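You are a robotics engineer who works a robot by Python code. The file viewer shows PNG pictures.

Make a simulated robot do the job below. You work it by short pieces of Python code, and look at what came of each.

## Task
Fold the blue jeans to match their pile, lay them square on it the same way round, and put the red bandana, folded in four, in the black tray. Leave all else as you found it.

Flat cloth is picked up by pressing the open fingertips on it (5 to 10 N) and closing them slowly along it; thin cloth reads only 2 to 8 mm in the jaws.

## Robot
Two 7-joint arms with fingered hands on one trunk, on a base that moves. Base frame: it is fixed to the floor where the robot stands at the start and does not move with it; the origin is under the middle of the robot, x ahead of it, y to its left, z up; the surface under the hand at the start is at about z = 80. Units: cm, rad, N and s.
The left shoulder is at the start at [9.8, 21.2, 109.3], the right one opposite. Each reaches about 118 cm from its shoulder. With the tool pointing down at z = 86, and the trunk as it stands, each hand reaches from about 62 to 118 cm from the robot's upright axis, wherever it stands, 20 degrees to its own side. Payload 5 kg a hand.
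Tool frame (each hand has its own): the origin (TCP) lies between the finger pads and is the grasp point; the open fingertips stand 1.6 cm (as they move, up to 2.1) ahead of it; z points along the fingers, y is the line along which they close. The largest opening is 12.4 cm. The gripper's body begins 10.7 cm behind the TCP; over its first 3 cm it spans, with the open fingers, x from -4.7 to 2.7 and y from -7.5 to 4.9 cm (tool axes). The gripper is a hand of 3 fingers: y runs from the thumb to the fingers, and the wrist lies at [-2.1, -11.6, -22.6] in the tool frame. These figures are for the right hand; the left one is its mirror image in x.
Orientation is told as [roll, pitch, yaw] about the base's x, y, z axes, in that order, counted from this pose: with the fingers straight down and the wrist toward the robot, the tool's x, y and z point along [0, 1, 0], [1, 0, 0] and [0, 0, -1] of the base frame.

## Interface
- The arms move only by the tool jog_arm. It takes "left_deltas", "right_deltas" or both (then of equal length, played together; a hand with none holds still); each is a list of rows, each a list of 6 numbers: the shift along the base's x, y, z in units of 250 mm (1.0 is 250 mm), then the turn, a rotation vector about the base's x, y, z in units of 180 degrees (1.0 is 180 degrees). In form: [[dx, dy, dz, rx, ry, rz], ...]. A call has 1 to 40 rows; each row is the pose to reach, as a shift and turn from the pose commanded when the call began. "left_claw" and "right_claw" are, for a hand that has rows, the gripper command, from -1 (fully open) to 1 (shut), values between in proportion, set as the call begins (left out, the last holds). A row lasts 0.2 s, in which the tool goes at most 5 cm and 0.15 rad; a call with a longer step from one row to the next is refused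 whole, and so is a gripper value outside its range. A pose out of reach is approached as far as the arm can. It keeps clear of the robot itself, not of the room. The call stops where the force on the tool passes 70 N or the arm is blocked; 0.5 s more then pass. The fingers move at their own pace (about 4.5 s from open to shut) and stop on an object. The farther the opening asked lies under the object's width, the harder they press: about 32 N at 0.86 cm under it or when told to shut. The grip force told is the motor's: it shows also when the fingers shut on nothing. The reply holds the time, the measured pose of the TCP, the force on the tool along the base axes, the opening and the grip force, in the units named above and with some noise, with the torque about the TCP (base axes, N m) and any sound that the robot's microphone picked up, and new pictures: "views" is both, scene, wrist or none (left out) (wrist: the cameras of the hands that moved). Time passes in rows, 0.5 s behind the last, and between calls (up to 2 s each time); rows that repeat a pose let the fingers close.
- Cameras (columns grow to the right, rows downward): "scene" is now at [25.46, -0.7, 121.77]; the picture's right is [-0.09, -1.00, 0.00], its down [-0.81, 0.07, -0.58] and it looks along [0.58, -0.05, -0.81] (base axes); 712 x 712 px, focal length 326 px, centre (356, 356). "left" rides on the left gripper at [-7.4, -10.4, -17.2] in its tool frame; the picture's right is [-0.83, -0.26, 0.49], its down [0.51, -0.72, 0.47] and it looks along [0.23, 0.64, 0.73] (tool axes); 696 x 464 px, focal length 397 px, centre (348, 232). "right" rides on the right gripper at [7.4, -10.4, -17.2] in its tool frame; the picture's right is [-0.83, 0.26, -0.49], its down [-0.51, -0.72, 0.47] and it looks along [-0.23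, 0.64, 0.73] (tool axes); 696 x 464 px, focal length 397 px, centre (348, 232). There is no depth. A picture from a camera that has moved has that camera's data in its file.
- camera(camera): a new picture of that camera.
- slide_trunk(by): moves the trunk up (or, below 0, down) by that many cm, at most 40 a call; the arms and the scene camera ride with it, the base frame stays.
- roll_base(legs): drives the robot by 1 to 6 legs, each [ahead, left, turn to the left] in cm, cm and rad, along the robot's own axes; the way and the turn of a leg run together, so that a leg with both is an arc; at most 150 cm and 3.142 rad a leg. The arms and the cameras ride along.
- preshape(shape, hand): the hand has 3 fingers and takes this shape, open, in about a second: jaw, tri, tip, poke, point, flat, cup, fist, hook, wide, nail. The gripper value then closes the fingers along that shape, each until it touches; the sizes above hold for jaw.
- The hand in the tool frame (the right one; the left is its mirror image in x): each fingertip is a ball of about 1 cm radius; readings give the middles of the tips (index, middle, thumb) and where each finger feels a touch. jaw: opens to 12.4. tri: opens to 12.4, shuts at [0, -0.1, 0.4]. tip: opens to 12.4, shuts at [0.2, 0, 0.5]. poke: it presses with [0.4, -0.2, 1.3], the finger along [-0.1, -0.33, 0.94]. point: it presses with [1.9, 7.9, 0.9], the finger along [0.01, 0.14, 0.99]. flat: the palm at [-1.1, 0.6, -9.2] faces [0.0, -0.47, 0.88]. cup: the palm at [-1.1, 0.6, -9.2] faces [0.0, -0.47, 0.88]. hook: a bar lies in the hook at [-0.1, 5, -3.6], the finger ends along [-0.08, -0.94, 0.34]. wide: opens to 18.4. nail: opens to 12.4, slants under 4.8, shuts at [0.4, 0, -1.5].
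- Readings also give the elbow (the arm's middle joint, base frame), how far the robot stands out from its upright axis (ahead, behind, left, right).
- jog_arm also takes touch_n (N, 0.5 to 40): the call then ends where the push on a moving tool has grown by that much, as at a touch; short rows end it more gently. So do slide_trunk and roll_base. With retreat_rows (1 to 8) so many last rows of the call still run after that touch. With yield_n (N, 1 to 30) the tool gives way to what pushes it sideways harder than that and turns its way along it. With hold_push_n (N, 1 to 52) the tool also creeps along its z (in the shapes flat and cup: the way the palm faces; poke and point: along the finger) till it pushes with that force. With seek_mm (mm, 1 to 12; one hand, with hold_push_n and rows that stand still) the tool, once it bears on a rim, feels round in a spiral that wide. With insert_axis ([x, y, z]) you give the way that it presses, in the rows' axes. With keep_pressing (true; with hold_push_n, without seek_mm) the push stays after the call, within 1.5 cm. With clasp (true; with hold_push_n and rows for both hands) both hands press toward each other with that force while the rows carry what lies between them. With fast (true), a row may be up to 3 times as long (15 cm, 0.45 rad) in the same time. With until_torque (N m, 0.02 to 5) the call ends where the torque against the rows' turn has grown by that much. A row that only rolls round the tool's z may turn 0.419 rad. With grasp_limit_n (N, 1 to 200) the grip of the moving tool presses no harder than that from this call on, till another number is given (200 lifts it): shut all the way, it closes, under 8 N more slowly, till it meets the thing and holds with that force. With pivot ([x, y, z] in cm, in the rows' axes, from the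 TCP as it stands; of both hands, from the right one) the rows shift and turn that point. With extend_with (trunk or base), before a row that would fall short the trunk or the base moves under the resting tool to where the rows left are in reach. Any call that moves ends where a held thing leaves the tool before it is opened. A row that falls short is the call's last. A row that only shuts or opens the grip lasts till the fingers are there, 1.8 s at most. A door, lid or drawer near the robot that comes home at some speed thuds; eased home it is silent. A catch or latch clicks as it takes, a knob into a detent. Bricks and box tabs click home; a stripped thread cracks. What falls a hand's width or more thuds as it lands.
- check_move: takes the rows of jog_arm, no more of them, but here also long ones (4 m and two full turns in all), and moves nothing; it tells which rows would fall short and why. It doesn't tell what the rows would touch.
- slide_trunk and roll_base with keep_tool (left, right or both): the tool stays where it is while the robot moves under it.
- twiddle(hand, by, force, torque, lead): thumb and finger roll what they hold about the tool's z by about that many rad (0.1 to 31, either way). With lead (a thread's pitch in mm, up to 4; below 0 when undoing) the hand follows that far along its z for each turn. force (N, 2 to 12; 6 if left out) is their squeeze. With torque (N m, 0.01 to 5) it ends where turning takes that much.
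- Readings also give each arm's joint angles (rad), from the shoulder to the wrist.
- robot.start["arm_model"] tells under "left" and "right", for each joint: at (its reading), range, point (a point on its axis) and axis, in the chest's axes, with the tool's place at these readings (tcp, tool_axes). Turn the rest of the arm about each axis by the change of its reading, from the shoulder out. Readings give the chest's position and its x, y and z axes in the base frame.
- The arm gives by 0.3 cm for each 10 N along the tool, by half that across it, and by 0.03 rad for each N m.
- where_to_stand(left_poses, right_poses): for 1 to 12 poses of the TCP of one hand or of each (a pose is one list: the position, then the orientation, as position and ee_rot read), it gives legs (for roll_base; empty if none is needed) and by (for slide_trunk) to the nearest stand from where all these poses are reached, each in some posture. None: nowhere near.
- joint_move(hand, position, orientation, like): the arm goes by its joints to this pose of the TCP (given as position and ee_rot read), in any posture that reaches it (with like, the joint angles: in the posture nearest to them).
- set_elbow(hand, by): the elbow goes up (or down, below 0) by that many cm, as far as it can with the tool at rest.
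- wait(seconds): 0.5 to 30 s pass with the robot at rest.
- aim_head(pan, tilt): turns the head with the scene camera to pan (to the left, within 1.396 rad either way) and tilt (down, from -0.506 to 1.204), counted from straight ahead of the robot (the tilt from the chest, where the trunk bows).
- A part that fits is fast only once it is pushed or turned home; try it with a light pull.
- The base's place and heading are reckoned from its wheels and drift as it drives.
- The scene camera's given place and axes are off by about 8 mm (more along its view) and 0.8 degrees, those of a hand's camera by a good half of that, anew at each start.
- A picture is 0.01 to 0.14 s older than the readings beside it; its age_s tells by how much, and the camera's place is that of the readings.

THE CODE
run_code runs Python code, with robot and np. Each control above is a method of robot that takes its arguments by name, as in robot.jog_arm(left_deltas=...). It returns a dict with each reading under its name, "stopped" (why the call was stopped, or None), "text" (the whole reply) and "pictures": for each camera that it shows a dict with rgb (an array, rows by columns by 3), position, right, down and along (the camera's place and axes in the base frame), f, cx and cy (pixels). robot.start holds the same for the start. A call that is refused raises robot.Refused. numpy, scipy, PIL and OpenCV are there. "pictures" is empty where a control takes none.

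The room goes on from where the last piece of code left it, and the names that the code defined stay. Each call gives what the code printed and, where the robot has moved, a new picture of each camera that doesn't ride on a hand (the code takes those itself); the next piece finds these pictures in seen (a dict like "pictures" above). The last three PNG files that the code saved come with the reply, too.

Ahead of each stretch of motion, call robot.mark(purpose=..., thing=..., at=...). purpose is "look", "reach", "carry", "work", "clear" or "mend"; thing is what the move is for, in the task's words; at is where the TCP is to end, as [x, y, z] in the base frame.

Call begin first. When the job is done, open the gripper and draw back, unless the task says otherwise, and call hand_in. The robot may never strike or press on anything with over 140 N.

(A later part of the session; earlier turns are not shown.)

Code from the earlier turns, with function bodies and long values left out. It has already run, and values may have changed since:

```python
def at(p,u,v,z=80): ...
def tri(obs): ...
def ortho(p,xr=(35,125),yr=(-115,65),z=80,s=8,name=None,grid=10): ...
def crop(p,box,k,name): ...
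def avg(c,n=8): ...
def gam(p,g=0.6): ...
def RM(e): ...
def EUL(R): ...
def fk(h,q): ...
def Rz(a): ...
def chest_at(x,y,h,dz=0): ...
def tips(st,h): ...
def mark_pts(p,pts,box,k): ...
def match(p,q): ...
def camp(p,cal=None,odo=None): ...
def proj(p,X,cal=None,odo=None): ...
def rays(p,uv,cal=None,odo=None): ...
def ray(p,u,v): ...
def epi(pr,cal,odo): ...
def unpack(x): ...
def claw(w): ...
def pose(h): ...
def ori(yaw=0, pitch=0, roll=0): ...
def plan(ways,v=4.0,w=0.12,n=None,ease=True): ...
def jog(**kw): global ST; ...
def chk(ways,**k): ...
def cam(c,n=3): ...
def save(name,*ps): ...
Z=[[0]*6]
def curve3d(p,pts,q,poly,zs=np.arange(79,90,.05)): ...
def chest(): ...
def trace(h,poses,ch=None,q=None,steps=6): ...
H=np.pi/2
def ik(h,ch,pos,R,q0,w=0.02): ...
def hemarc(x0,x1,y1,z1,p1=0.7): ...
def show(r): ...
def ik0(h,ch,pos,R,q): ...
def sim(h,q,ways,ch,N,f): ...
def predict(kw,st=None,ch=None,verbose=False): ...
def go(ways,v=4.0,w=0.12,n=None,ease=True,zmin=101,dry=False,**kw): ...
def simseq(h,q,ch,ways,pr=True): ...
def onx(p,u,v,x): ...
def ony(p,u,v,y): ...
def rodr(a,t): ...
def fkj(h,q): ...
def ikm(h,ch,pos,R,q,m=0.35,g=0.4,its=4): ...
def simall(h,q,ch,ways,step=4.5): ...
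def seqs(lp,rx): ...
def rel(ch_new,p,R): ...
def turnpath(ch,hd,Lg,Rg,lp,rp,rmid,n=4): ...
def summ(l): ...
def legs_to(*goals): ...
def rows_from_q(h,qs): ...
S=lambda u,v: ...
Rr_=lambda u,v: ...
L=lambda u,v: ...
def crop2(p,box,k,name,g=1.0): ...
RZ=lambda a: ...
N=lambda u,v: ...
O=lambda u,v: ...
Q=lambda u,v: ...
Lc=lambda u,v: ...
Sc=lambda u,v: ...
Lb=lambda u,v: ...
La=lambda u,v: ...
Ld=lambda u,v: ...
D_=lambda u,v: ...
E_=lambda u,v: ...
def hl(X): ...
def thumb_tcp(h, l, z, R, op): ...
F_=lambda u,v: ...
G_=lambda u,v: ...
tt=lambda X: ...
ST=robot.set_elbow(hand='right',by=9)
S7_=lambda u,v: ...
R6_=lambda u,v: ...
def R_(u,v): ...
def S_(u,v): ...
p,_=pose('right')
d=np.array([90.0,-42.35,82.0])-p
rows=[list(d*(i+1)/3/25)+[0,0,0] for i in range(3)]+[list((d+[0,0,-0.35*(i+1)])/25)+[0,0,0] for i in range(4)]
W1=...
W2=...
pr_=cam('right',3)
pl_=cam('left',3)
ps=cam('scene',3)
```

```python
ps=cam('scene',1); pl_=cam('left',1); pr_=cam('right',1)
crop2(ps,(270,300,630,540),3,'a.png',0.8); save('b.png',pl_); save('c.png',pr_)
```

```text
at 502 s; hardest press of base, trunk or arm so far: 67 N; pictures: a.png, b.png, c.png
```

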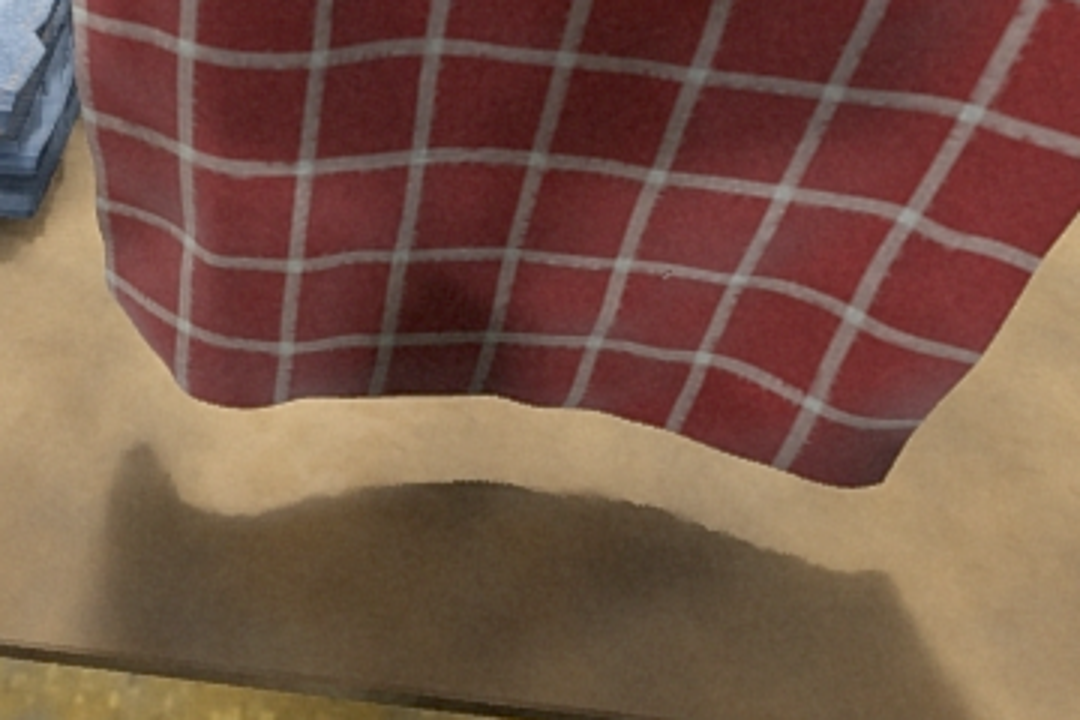

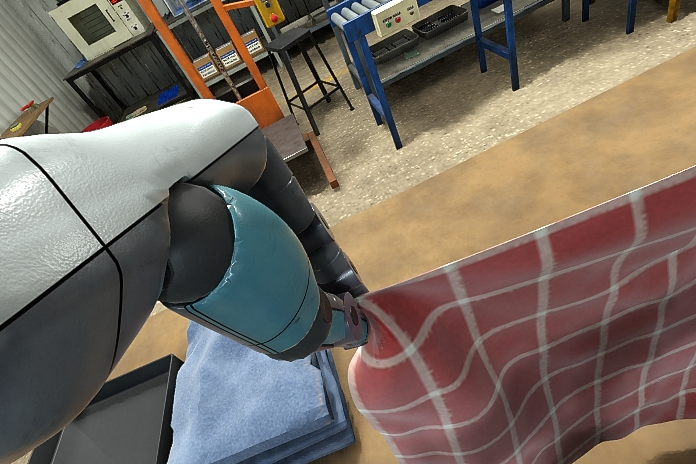

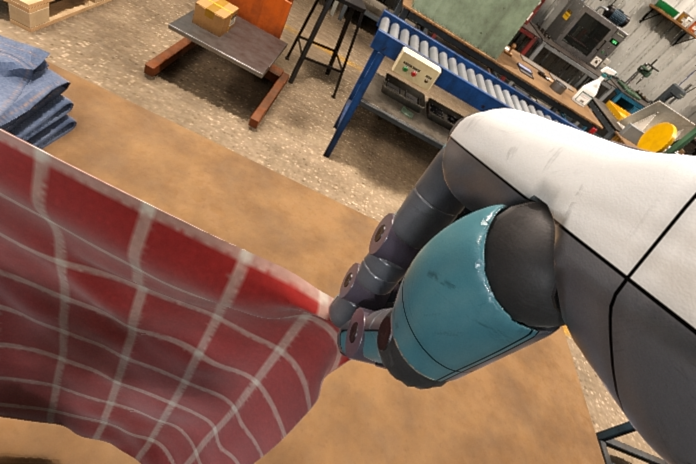

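```python
pts=[(113,290),(182,388),(282,402),(378,395),(480,394),(573,406),(675,430),(783,468),(885,485)]
for z in (84.5,85.5,86.5):
    print(z,[tuple(np.round(at(ps,270+u/3,300+v/3,z=z)[:2],1)) for u,v in pts])
# triangulate some bottom points with the right camera
print('l4',tri([(ps,270+480/3,300+394/3),(pr_,52,423)]))
print('l5',tri([(ps,270+573/3,300+406/3),(pr_,95,437)]))
print('l5b',tri([(ps,270+480/3,300+394/3),(pr_,95,437)]))
print('l5c',tri([(ps,270+573/3,300+406/3),(pr_,52,423)]))
print('l3 left',tri([(ps,270+378/3,300+395/3),(pl_,637,428)]), tri([(ps,270+282/3,300+402/3),(pl_,597,443)]))
```

```text
84.5 [(np.float64(60.3), np.float64(-6.8)), (np.float64(54.6), np.float64(-12.0)), (np.float64(54.6), np.float64(-16.9)), (np.float64(55.8), np.float64(-21.5)), (np.float64(56.8), np.float64(-26.5)), (np.float64(56.9), np.float64(-30.9)), (np.float64(56.3), np.float64(-35.6)), (np.float64(55.0), np.float64(-40.2)), (np.float64(54.9), np.float64(-44.5))]
85.5 [(np.float64(59.4), np.float64(-7.1)), (np.float64(53.8), np.float64(-12.2)), (np.float64(53.9), np.float64(-17.0)), (np.float64(55.1), np.float64(-21.5)), (np.float64(56.0), np.float64(-26.3)), (np.float64(56.1), np.float64(-30.7)), (np.float64(55.5), np.float64(-35.2)), (np.float64(54.3), np.float64(-39.7)), (np.float64(54.2), np.float64(-43.9))]
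86.5 [(np.float64(58.5), np.float64(-7.5)), (np.float64(53.1), np.float64(-12.4)), (np.float64(53.1), np.float64(-17.1)), (np.float64(54.3), np.float64(-21.5)), (np.float64(55.2), np.float64(-26.2)), (np.float64(55.3), np.float64(-30.4)), (np.float64(54.7), np.float64(-34.8)), (np.float64(53.5), np.float64(-39.2)), (np.float64(53.4), np.float64(-43.3))]
l4 (array([ 57.26, -26.35,  84.1 ]), [array([-1.1, -1.1]), array([0.9, 1.9])])
l5 (array([ 57.44, -30.86,  84.  ]), [array([-1.4, -1.3]), array([0.9, 2.2])])
l5b (array([ 59.42, -28.56,  79.84]), [array([8.9, 6.5]), array([ -7.9, -12.1])])
l5c (array([ 55.06, -28.62,  88.76]), [array([ -9.9, -10.9]), array([ 5.3, 19.1])])
l3 left (array([ 53.62, -25.07,  91.33]), [array([ 31. , -14.9]), array([-24.9,  39.3])]) (array([ 53.38, -21.2 ,  90.61]), [array([ 32. , -16.4]), array([-22.8,  43.3])])
at 502 s; hardest press of base, trunk or arm so far: 67 N; pictures: none, as the robot has not moved
```

```python
robot.mark(purpose="work", thing="red bandana", at=[59,-43.9,98])
P=[(75,122,-0.1),(91,120.5,0),(92,120,0),(88,118.6,0),(80,117.2,0),(73,114.5,0.05),(66,107.5,0.15),(59,99,0.25)]
W3=dict(left=[((x,-11.2,z),ori(0,p,-0.2)) for x,z,p in P],right=[((x,-43.9,z-1.1),ori(0,p,0.1)) for x,z,p in P])
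Wa={h:W3[h][:3] for h in W3}; Wb={h:W3[h][3:] for h in W3}
go(Wa,v=3.2)
go(Wb,v=2.0)
pr_=cam('right',2); pl_=cam('left',2); ps=cam('scene',3)
save('b.png',pl_); save('c.png',pr_); crop2(ps,(280,280,640,520),3,'a.png')
```

```text
pred {'left': {'elmin': 122.4, 'elend': 122.4, 'wrist': 141.7, 'err': 0.0, 'margin': 0.32, 'q': [2.5, 0.52, -1.33, 1.27, 1.39, -1.42, 0.81]}, 'right': {'elmin': 119.7, 'elend': 120.9, 'wrist': 141.1, 'err': 0.0, 'margin': 0.3, 'q': [2.49, 0.71, -1.33, 1.31, 1.37, -1.46, 0.65]}}
t 505.5 stopped: None
  left [92.17, -11.28, 119.93] [-0.204, 0.005, 0.0] F [-0.9, -0.5, -0.6] open 0.0 grip 18.0 elbow [49.98, 21.19, 122.8] q [2.51, 0.517, -1.354, 1.26, 1.412, -1.408, 0.813]
  right [92.1, -43.83, 118.91] [0.1, 0.002, 0.0] F [0.4, -0.3, -1.0] open 0.0 grip 18.0 elbow [47.6, -69.99, 121.08] q [2.499, 0.703, -1.344, 1.302, 1.374, -1.461, 0.649]
pred {'left': {'elmin': 114.4, 'elend': 114.4, 'wrist': 122.9, 'err': 0.0, 'margin': 0.26, 'q': [2.36, 0.93, -1.4, 2.25, 1.49, -1.48, 1.41]}, 'right': {'elmin': 112.4, 'elend': 112.4, 'wrist': 122.3, 'err': 0.0, 'margin': 0.24, 'q': [2.34, 1.2, -1.38, 2.27, 1.5, -1.52, 1.14]}}
t 512.0 stopped: None
  left [58.96, -11.16, 99.04] [-0.197, 0.248, -0.002] F [-1.4, -0.8, -0.7] open 0.0 grip 17.8 elbow [39.4, 36.69, 114.61] q [2.367, 0.932, -1.405, 2.255, 1.487, -1.478, 1.405]
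  right [58.87, -43.9, 97.98] [0.103, 0.244, 0.0] F [0.3, 0.4, -0.3] open 0.0 grip 18.0 elbow [31.1, -85.58, 112.5] q [2.346, 1.208, -1.391, 2.276, 1.497, -1.518, 1.14]
at 512 s; hardest press of base, trunk or arm so far: 67 N; pictures: scene, b.png, c.png, a.png
```

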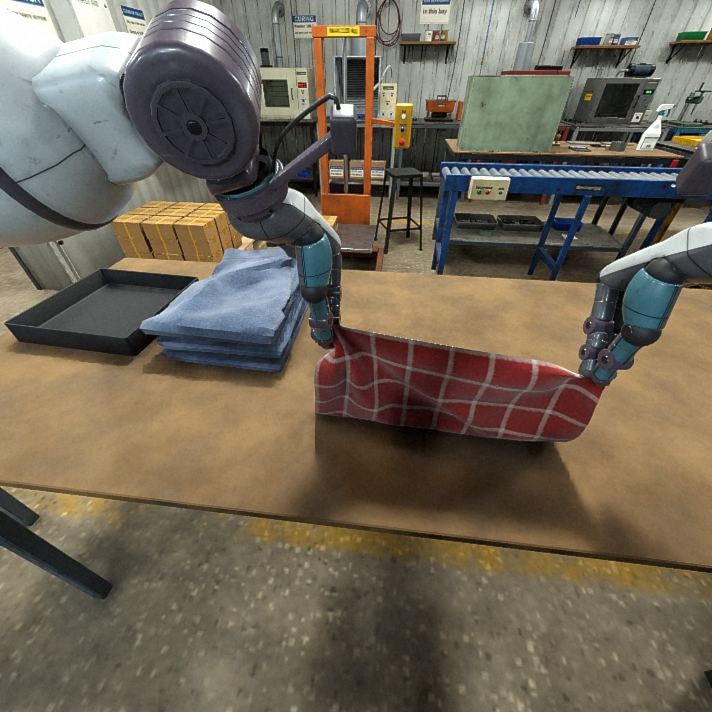

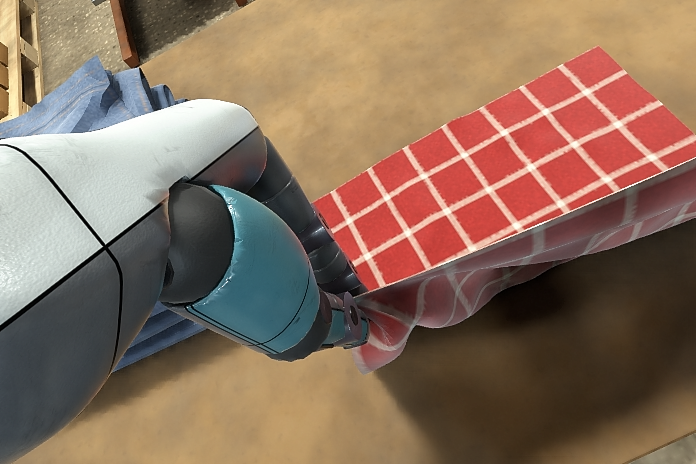

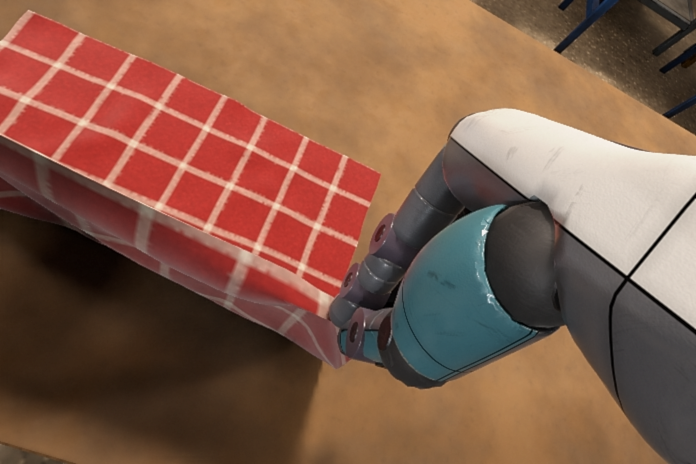

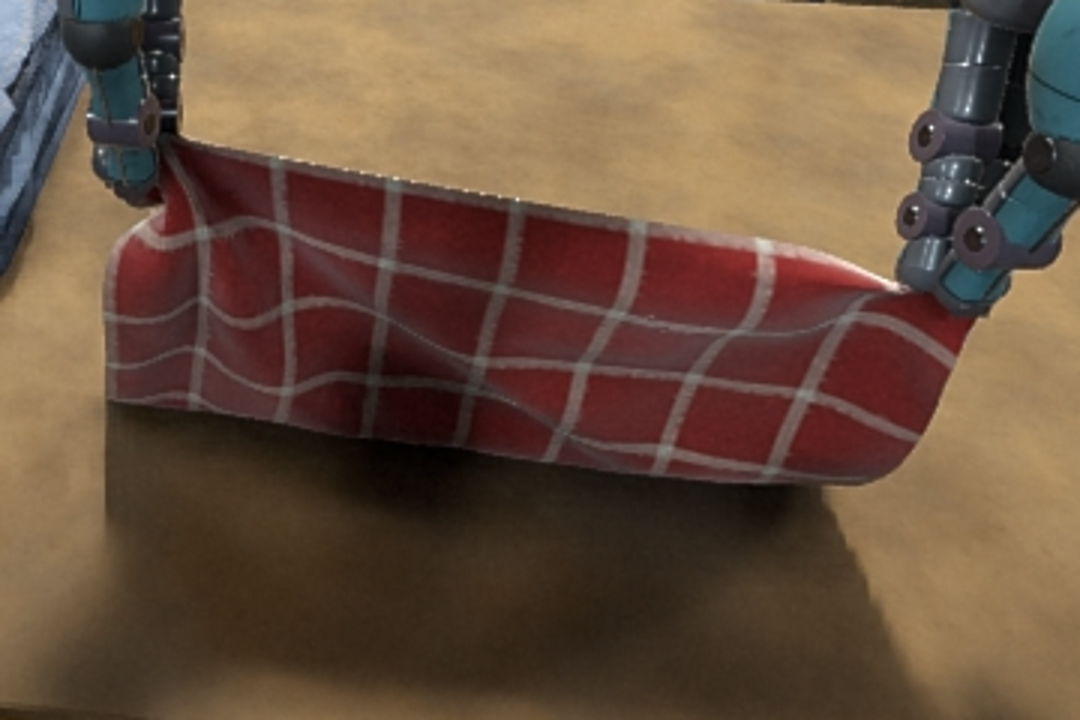

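```python
print('A',at(pr_,30,11,z=79.85),tri([(pr_,30,11),(pl_,312,203)]))
print('B',at(pr_,381,174,z=79.85),at(pl_,599,46,z=79.85),tri([(pr_,381,174),(pl_,599,46)]))
ortho(pr_,xr=(50,95),yr=(-55,0),z=79.85,s=16,name='c.png',grid=5)
ortho(pl_,xr=(50,95),yr=(-55,0),z=79.85,s=16,name='b.png',grid=5)
```

```text
A [77.81 -6.23 79.85] (array([76.01, -8.84, 83.1 ]), [array([ 1.2, -2.7]), array([1. , 2.3])])
B [ 80.66 -45.5   79.85] [ 80.98 -45.77  79.85] (array([ 80.6 , -45.46,  80.17]), [array([ 0.6, -1. ]), array([0.3, 1.2])])
at 512 s; hardest press of base, trunk or arm so far: 67 N; pictures: c.png, b.png
```

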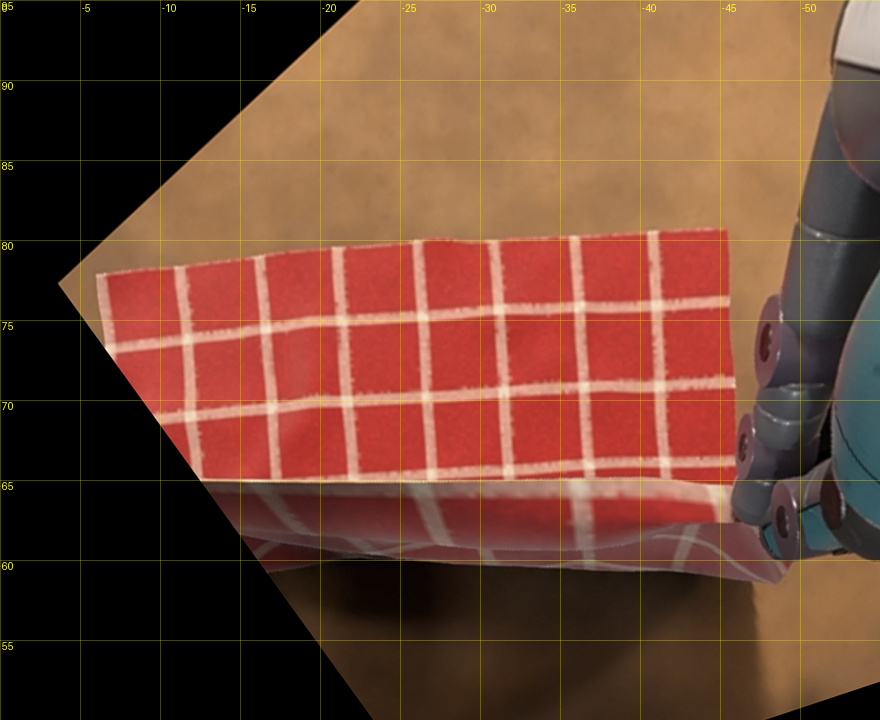

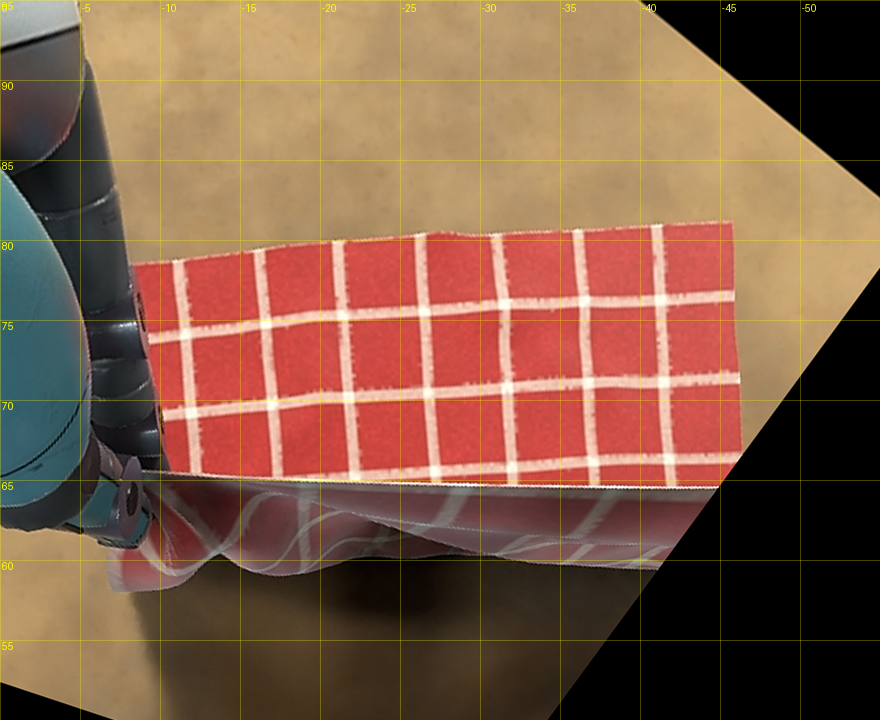

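```python
robot.mark(purpose="work", thing="red bandana", at=[78.0,-42.8,83.8])
W4=dict(left=[((65.5,-10.7,94.6),ori(0.03,0.35,-0.2)),((71.5,-10.2,89),ori(0.06,0.5,-0.2)),((75.0,-10.0,84.2),ori(0.07,0.62,-0.2))],
        right=[((67,-43.4,94.2),ori(0.03,0.35,0.1)),((74,-42.9,88.6),ori(0.06,0.5,0.1)),((77.7,-42.7,83.9),ori(0.07,0.62,0.1))])
go(W4,v=1.8)
pr_=cam('right',2); pl_=cam('left',2); ps=cam('scene',3)
save('b.png',pl_); save('c.png',pr_); crop2(ps,(280,280,580,480),3.5,'a.png')
```

```text
pred {'left': {'elmin': 107.6, 'elend': 107.6, 'wrist': 108.6, 'err': 0.0, 'margin': 0.27, 'q': [2.16, 0.71, -1.52, 1.63, 1.61, -1.44, 1.08]}, 'right': {'elmin': 107.9, 'elend': 107.9, 'wrist': 108.7, 'err': 0.0, 'margin': 0.25, 'q': [2.17, 0.81, -1.53, 1.53, 1.59, -1.52, 0.73]}}
t 516.0 stopped: None
  left [74.92, -10.04, 84.22] [-0.207, 0.618, 0.066] F [-0.9, -0.8, -0.4] open 0.0 grip 18.0 elbow [47.23, 29.2, 107.6] q [2.162, 0.714, -1.522, 1.635, 1.606, -1.438, 1.086]
  right [77.79, -42.72, 83.87] [0.099, 0.621, 0.073] F [0.2, 0.1, -0.2] open 0.0 grip 17.9 elbow [46.5, -73.91, 107.6] q [2.157, 0.808, -1.511, 1.527, 1.587, -1.527, 0.723]
at 516 s; hardest press of base, trunk or arm so far: 67 N; pictures: scene, b.png, c.png, a.png
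```

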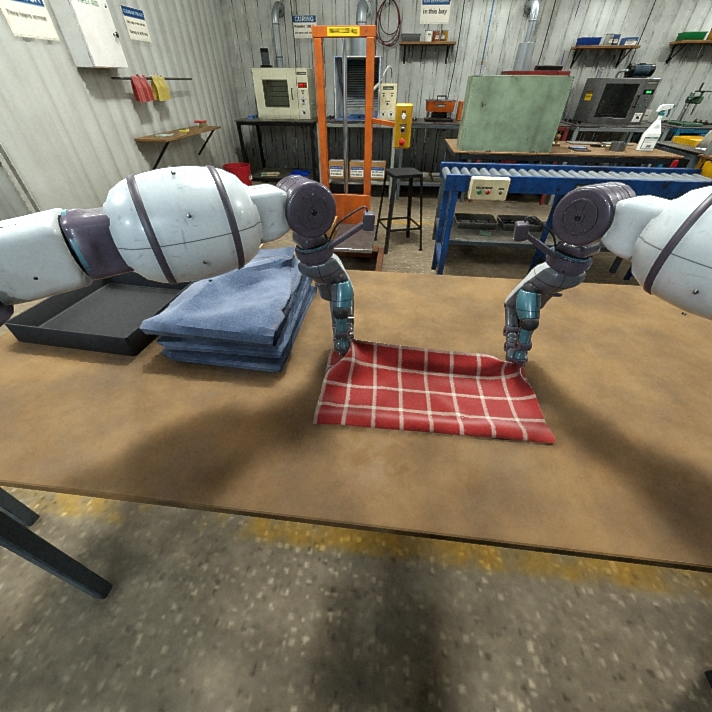

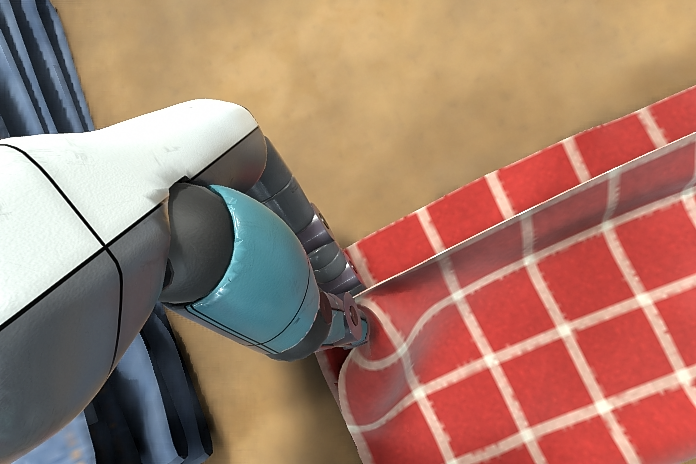

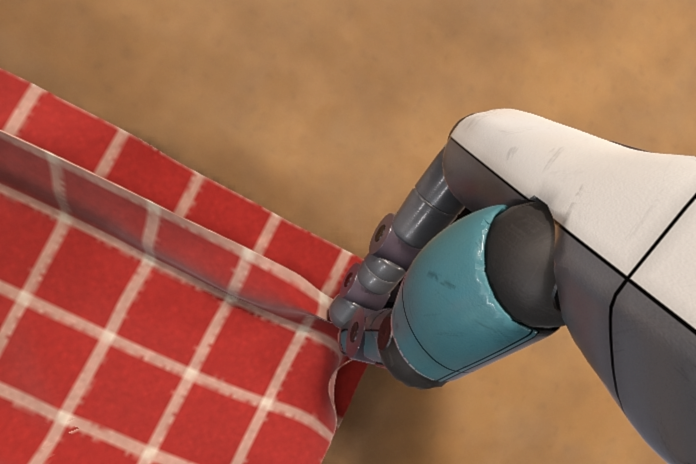

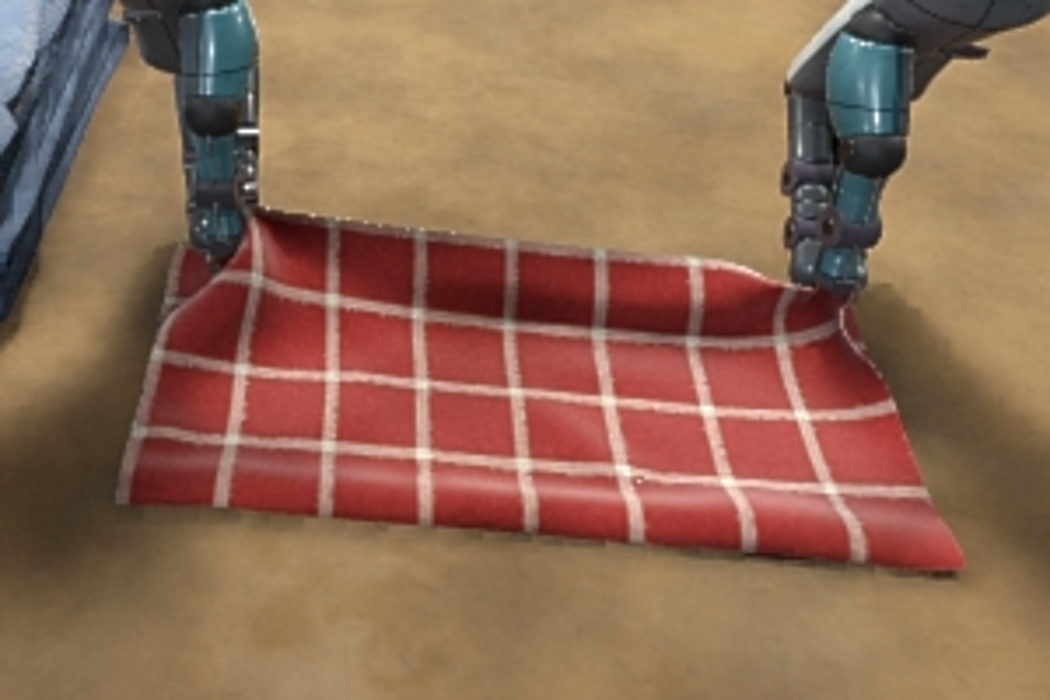

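```python
ortho(pr_,xr=(55,90),yr=(-52,-17),z=80.2,s=24,name='c.png',grid=5)
ortho(pl_,xr=(55,90),yr=(-35,0),z=80.2,s=24,name='b.png',grid=5)
ortho(ps,xr=(50,90),yr=(-52,0),z=80.2,s=18,name='a.png',grid=5)
```

```text
at 516 s; hardest press of base, trunk or arm so far: 67 N; pictures: c.png, b.png, a.png
```

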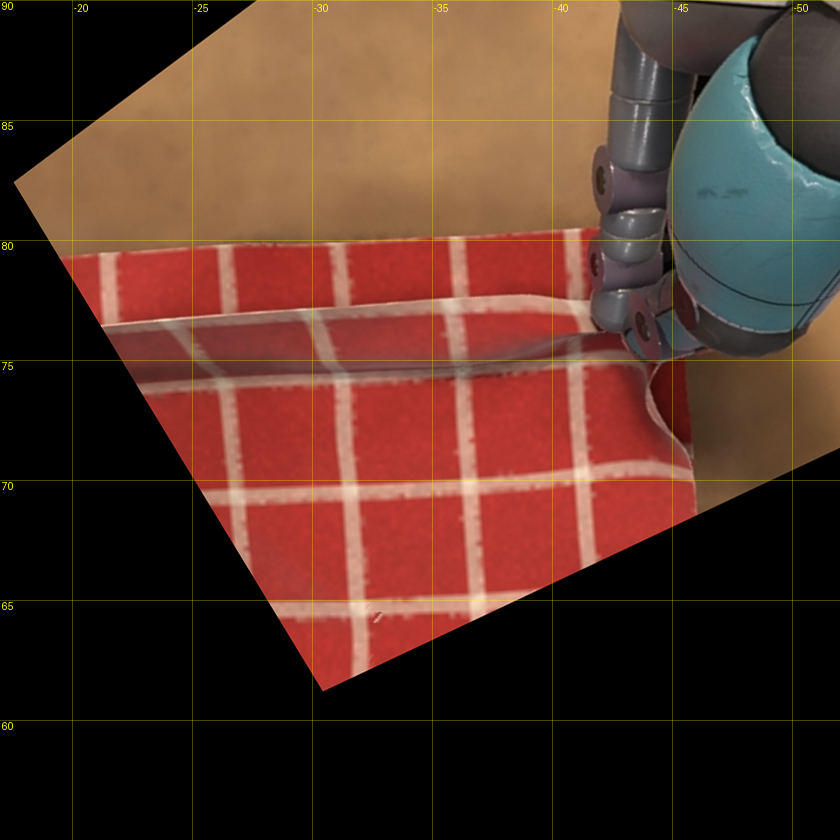

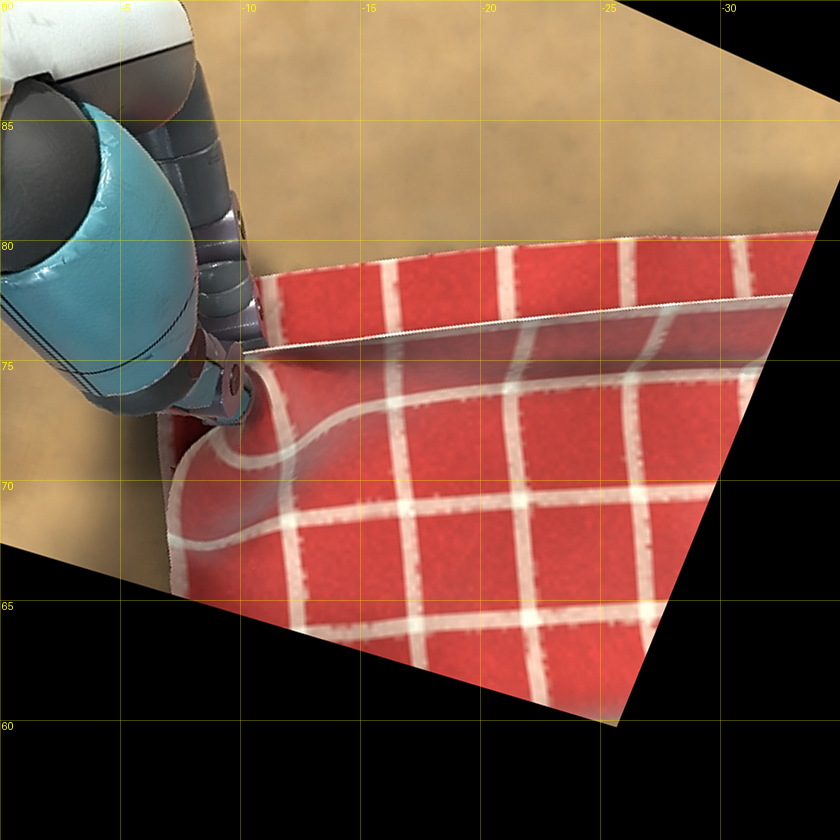

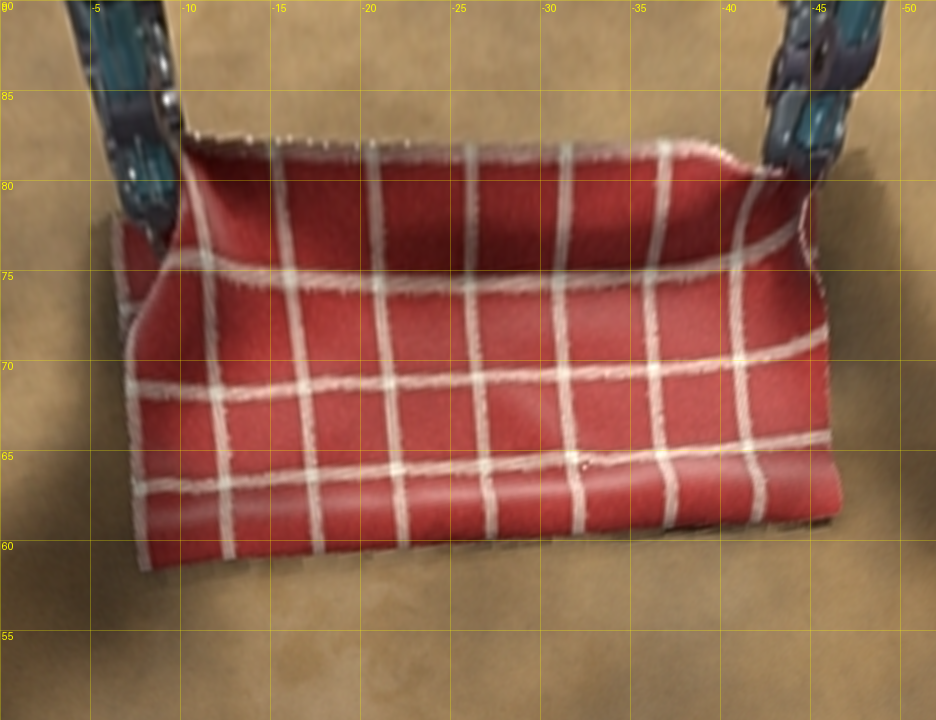

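```python
qL=np.array(ST['left_joint angles']); qR=np.array(ST['right_joint angles'])
ch=chest()
a=0.07
for nm,(xl,xr) in dict(leftfar=(76.9,63.0),leftnear=(63.0,76.9)).items():
    L=[((80,-9,90),ori(0,0.55,-0.1)),((xl,-22,92),ori(-1.1,0.2,0)),((xl,-26.3,86),ori(-H+a,0,0)),((xl,-26.3,81.4),ori(-H+a,0,0)),((xl,-26.3,112),ori(-H+a,0,0))]
    R=[((83,-44,90),ori(0.15,0.55,0.1)),((xr,-31,92),ori(1.2,0.2,0)),((xr,-26.3,86),ori(H+a,0,0)),((xr,-26.3,81.4),ori(H+a,0,0)),((xr,-26.3,112),ori(H+a,0,0))]
    l=simall('left',qL,ch,L); r=simall('right',qR,ch,R)
    print(nm); print(summ(l)); print(summ(r))
    print(type(l),len(l)); print(l[-1])
```

```text
leftfar
err 0.0 el 100 m 0.48 q [ 2.3  0.4 -1.2  1.4  1.9 -1.4 -0.5]
err 0.0 el 101 m 0.44 q [ 2.3  0.8 -1.2  1.8  2.1 -1.4 -0.4]
<class 'list'> 25
(4, np.float64(4.816651239670321e-10), np.float64(115.92319137848416), np.float64(0.5823305039925861), array([[  9.55,  -8.59, 108.84],
       [  9.37,  -0.21, 108.84],
       [ 22.25,   5.91, 110.53],
       [ 53.55,  17.12, 115.92],
       [ 63.45,   8.34, 122.01],
       [ 78.22, -14.61, 134.55],
       [ 78.45, -17.91, 130.16]]), array([ 2.33,  0.42, -1.2 ,  1.41,  1.92, -1.42, -0.46]))
leftnear
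err 0.0 el 101 m 0.48 q [ 2.3  0.6 -1.2  1.8  1.9 -1.3 -0.2]
err 0.0 el 100 m 0.45 q [ 2.3  0.6 -1.2  1.4  2.  -1.5 -0.7]
<class 'list'> 25
(4, np.float64(1.5194701666003027e-10), np.float64(116.37810102124789), np.float64(0.6189528060652534), array([[  9.55,  -8.59, 108.84],
       [  9.37,  -0.21, 108.84],
       [ 21.22,   7.7 , 110.63],
       [ 50.48,  23.35, 116.38],
       [ 57.13,  12.05, 122.75],
       [ 64.32, -14.61, 134.55],
       [ 64.55, -17.91, 130.16]]), array([ 2.35,  0.56, -1.19,  1.82,  1.94, -1.34, -0.18]))
at 516 s; hardest press of base, trunk or arm so far: 67 N; pictures: none, as the robot has not moved
```

```python
xl,xr=63.0,76.9
L=[((80,-9,90),ori(0,0.55,-0.1)),((xl+3,-22,92),ori(-1.1,0.2,0)),((xl,-26.3,86),ori(-H+a,0,0)),((xl,-26.3,81.4),ori(-H+a,0,0)),((xl,-26.3,112),ori(-H+a,0,0))]
R=[((83,-44,90),ori(0.15,0.55,0.1)),((xr,-31,92),ori(1.2,0.2,0)),((xr,-26.3,86),ori(H+a,0,0)),((xr,-26.3,81.4),ori(H+a,0,0)),((xr,-26.3,112),ori(H+a,0,0))]
l=simall('left',qL,ch,L); r=simall('right',qR,ch,R)
for bx,by in [(6,34),(6,42),(9,46)]:
    ch2=chest_at(bx,by,0.025)
    ys=[(by-4.8,112,0),(30,106,0),(40,97,0.1),(48,90,0.25),(54.5,84,0.45)]
    L2=[((75,y,z),ori(-H+a,-p,0)) for y,z,p in ys]; R2=[((88.9,y+1,z),ori(H+a,p,0)) for y,z,p in ys]
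    l2=simall('left',l[-1][-1],ch2,L2); r2=simall('right',r[-1][-1],ch2,R2)
    print(bx,by); print(summ(l2)); print(summ(r2)); print(np.round(l2[-1][4][3:],0).tolist()); print(np.round(r2[-1][4][3:],0).tolist())
```

```text
6 34
err 0.0 el 97 m 0.59 q [ 1.6  1.1 -1.   1.8  2.3 -1.  -1.2]
err 0.0 el 109 m 0.35 q [ 2.2 -0.  -1.5  0.9  1.7 -1.4 -0.7]
[[37.0, 96.0, 97.0], [51.0, 91.0, 97.0], [76.0, 75.0, 99.0], [76.0, 70.0, 97.0]]
[[64.0, 20.0, 109.0], [75.0, 30.0, 109.0], [91.0, 55.0, 109.0], [91.0, 56.0, 104.0]]
6 42
err 0.0 el 95 m 0.63 q [ 1.7  1.  -1.1  1.8  2.2 -0.9 -1. ]
err 0.0 el 108 m 0.43 q [ 2.2  0.1 -1.5  1.1  1.6 -1.4 -0.6]
[[41.0, 102.0, 95.0], [53.0, 95.0, 96.0], [76.0, 75.0, 99.0], [76.0, 70.0, 97.0]]
[[64.0, 20.0, 108.0], [75.0, 30.0, 108.0], [91.0, 55.0, 109.0], [91.0, 56.0, 104.0]]
9 46
err 0.0 el 95 m 0.57 q [ 1.7  1.  -1.1  1.9  2.1 -0.9 -0.9]
err 0.0 el 108 m 0.44 q [ 2.2  0.2 -1.5  1.3  1.6 -1.4 -0.6]
[[44.0, 105.0, 95.0], [56.0, 97.0, 96.0], [76.0, 75.0, 99.0], [76.0, 70.0, 97.0]]
[[67.0, 18.0, 108.0], [77.0, 29.0, 108.0], [91.0, 55.0, 109.0], [91.0, 56.0, 104.0]]
at 516 s; hardest press of base, trunk or arm so far: 67 N; pictures: none, as the robot has not moved
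```

```python
robot.mark(purpose="clear", thing="red bandana", at=[83,-44,91])
jog(left_deltas=Z*3,right_deltas=Z*3,left_claw=claw(4.0),right_claw=claw(4.0))
W5=dict(left=[((78.2,-9.6,85.6),ori(0.07,0.62,-0.2)),((80,-10.5,92),ori(-0.2,0.5,-0.1))],
        right=[((81,-43.0,85.3),ori(0.07,0.62,0.1)),((83,-42,92),ori(0.35,0.5,0.05))])
go(W5,v=2.2)
pr_=cam('right',2); pl_=cam('left',2); ps=cam('scene',3)
save('b.png',pl_); save('c.png',pr_); crop2(ps,(280,280,580,480),3.5,'a.png')
```

```text
t 517.6 stopped: None
  left [74.94, -10.05, 84.19] [-0.206, 0.616, 0.068] F [-0.7, -0.6, -0.7] open 4.12 grip 0.1 elbow [47.3, 29.2, 107.51] q [2.161, 0.714, -1.524, 1.635, 1.604, -1.438, 1.086]
  right [77.78, -42.73, 83.9] [0.1, 0.62, 0.073] F [0.0, 0.1, -0.3] open 3.65 grip 0.0 elbow [46.5, -73.91, 107.6] q [2.157, 0.808, -1.511, 1.527, 1.585, -1.527, 0.724]
pred {'left': {'elmin': 107.6, 'elend': 111.9, 'wrist': 108.7, 'err': 0.0, 'margin': 0.49, 'q': [2.27, 0.6, -1.5, 1.48, 1.59, -1.52, 0.72]}, 'right': {'elmin': 107.6, 'elend': 111.2, 'wrist': 108.9, 'err': 0.0, 'margin': 0.45, 'q': [2.25, 0.72, -1.47, 1.4, 1.57, -1.56, 0.38]}}
t 519.5 stopped: None
  left [79.99, -10.44, 92.12] [-0.098, 0.505, -0.199] F [-0.8, -0.1, -0.6] open 4.12 grip 0.1 elbow [50.3, 24.7, 111.9] q [2.26, 0.599, -1.494, 1.478, 1.587, -1.525, 0.716]
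  right [82.94, -41.93, 92.06] [0.052, 0.501, 0.351] F [0.1, -0.3, -0.3] open 3.65 grip 0.0 elbow [49.12, -70.51, 111.51] q [2.253, 0.717, -1.484, 1.401, 1.58, -1.55, 0.384]
at 519 s; hardest press of base, trunk or arm so far: 67 N; pictures: scene, b.png, c.png, a.png
```

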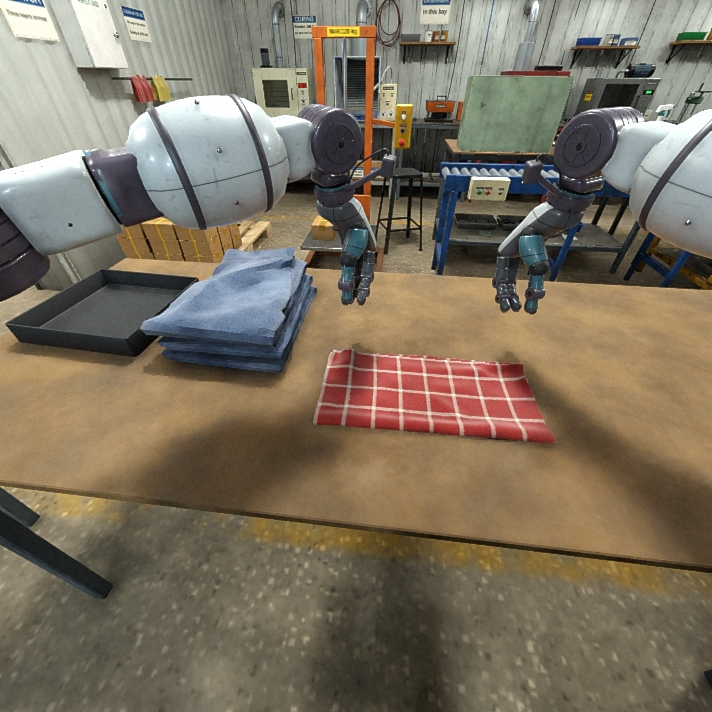

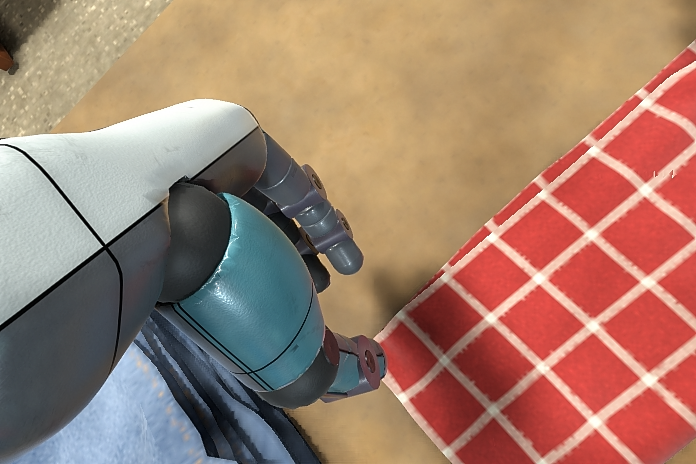

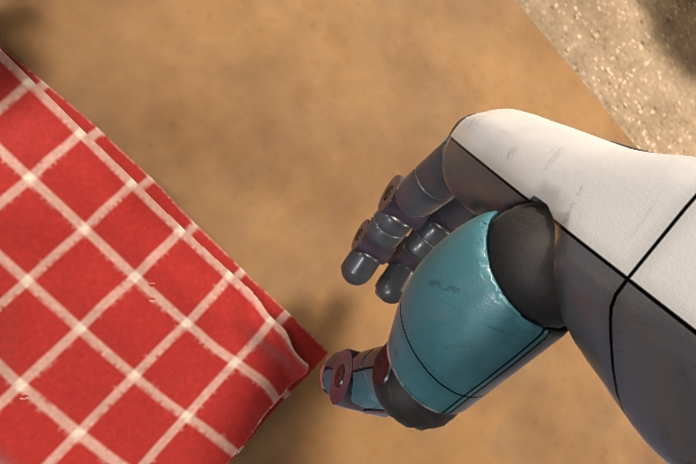

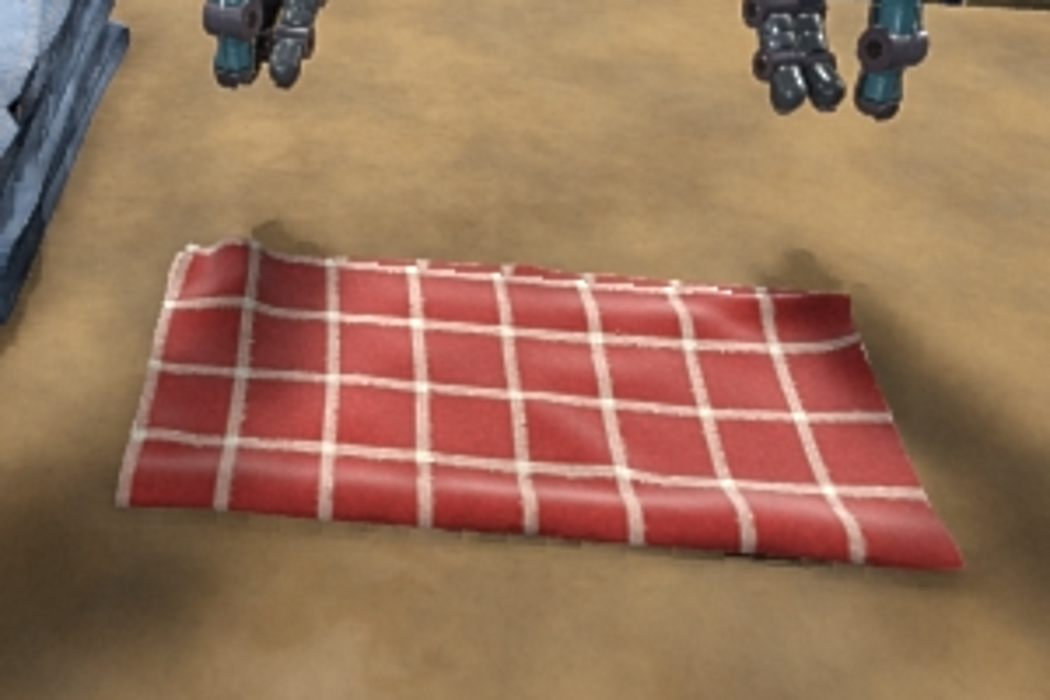

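```python
ortho(ps,xr=(50,90),yr=(-52,0),z=80.1,s=18,name='a.png',grid=5)
ortho(pr_,xr=(55,90),yr=(-52,-15),z=80.1,s=24,name='c.png',grid=5)
ortho(pl_,xr=(55,90),yr=(-37,0),z=80.1,s=24,name='b.png',grid=5)
```

```text
at 519 s; hardest press of base, trunk or arm so far: 67 N; pictures: a.png, c.png, b.png
```

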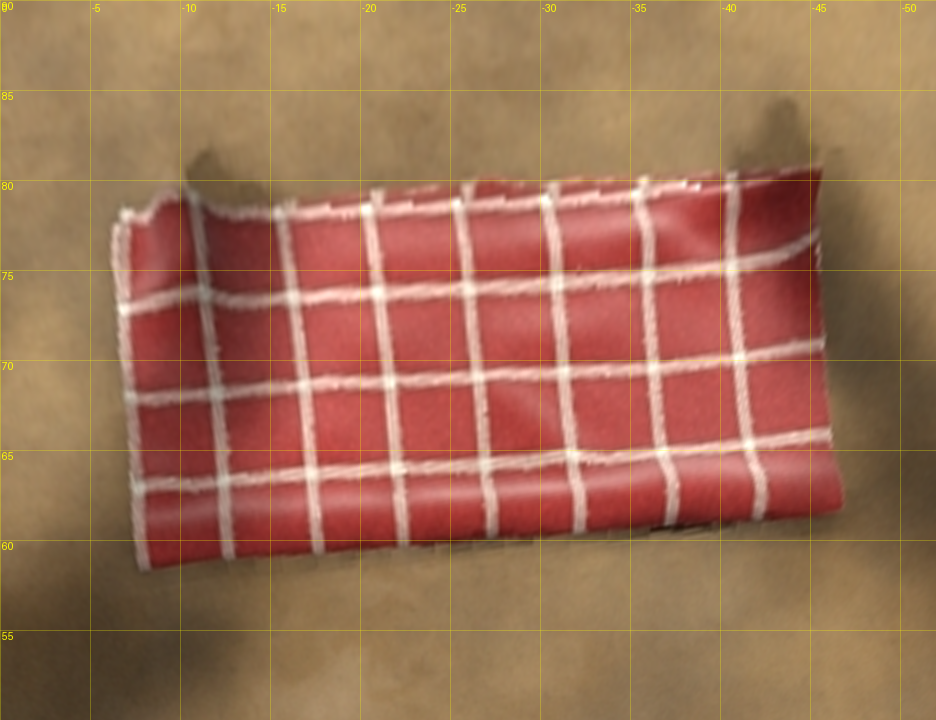

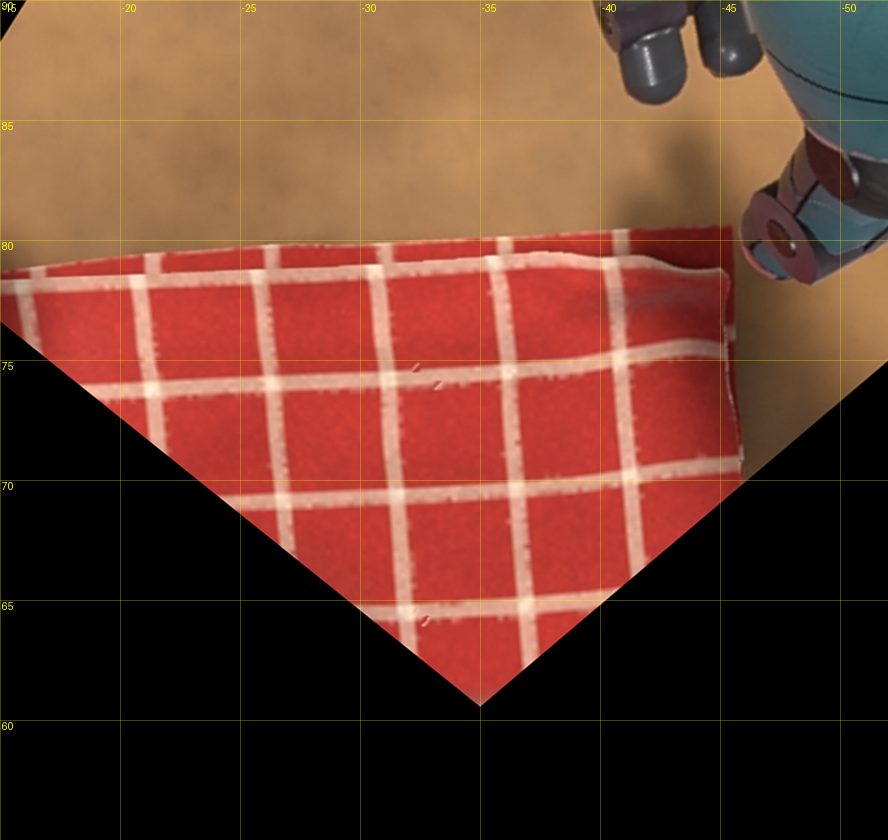

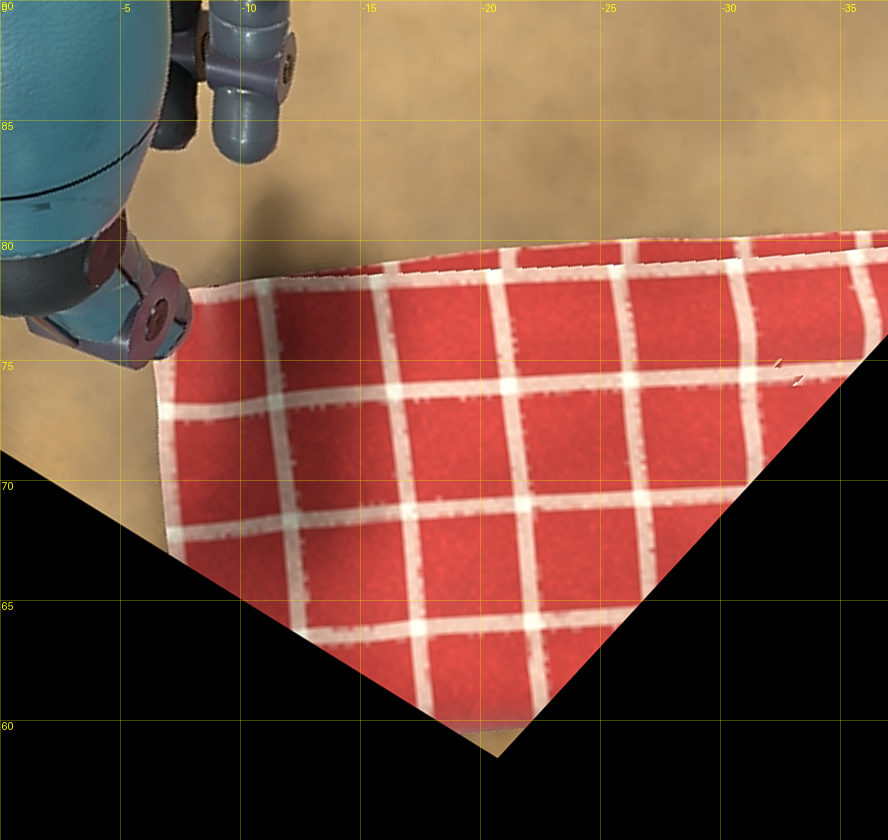

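```python
robot.mark(purpose="reach", thing="red bandana", at=[62.7,-26.8,81.5])
a=0.075
W6=dict(left=[((69,-17,90.5),ori(-0.9,0.25,-0.05)),((62.7,-26.8,85.5),ori(-H+a,0.015,0))],
        right=[((79,-33,90),ori(1.05,0.22,0)),((76.1,-25.8,85.5),ori(H+a,0.015,0))])
pl=plan(W6,v=3.0,w=0.12)
print(robot.check_move(**{k:v for k,v in pl.items() if k.endswith('deltas')})['text'])
go(W6,v=3.0,w=0.12,zmin=99,left_claw=claw(6.8),right_claw=claw(6.8))
pr_=cam('right',2); pl_=cam('left',2); ps=cam('scene',3)
print(tips(ST,'left')); print(tips(ST,'right'))
ortho(pr_,xr=(55,90),yr=(-45,-8),z=80.1,s=24,name='c.png',grid=5)
ortho(pl_,xr=(55,90),yr=(-45,-8),z=80.1,s=24,name='b.png',grid=5)
```

```text
every row is in reach
left fingertips at the last pose, as now bent (base frame): [[62.1, -29.8, 84.9], [64.5, -29.7, 84.9], [62.5, -23.8, 85.1]]
right fingertips at the last pose, as now bent (base frame): [[75.1, -23.0, 84.9], [77.5, -22.8, 84.9], [76.4, -29.0, 85.1]]
pred {'left': {'elmin': 102.9, 'elend': 102.9, 'wrist': 108.2, 'err': 0.0, 'margin': 0.49, 'q': [2.03, 0.63, -1.39, 1.97, 1.6, -1.08, -0.21]}, 'right': {'elmin': 102.3, 'elend': 102.3, 'wrist': 108.2, 'err': 0.0, 'margin': 0.47, 'q': [2.0, 0.68, -1.3, 1.61, 1.85, -1.25, -0.77]}}
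t 523.1 stopped: None
  left [62.7, -26.87, 85.38] [0.0, 0.015, -1.494] F [-0.8, -0.5, -0.8] open 6.58 grip 0.1 elbow [49.11, 25.91, 102.9] q [2.035, 0.628, -1.395, 1.976, 1.604, -1.077, -0.209]
  right [76.08, -25.91, 85.37] [0.0, 0.017, 1.646] F [0.0, -0.2, -0.1] open 6.5 grip 0.0 elbow [49.39, -69.31, 102.2] q [2.002, 0.684, -1.302, 1.607, 1.848, -1.251, -0.771]
[[ 62.11 -31.25  84.93]
 [ 64.64 -31.13  84.76]
 [ 62.35 -22.37  85.17]]
[[ 74.81 -21.66  84.83]
 [ 77.35 -21.38  84.75]
 [ 76.36 -30.39  85.06]]
at 523 s; hardest press of base, trunk or arm so far: 67 N; pictures: scene, c.png, b.png
```

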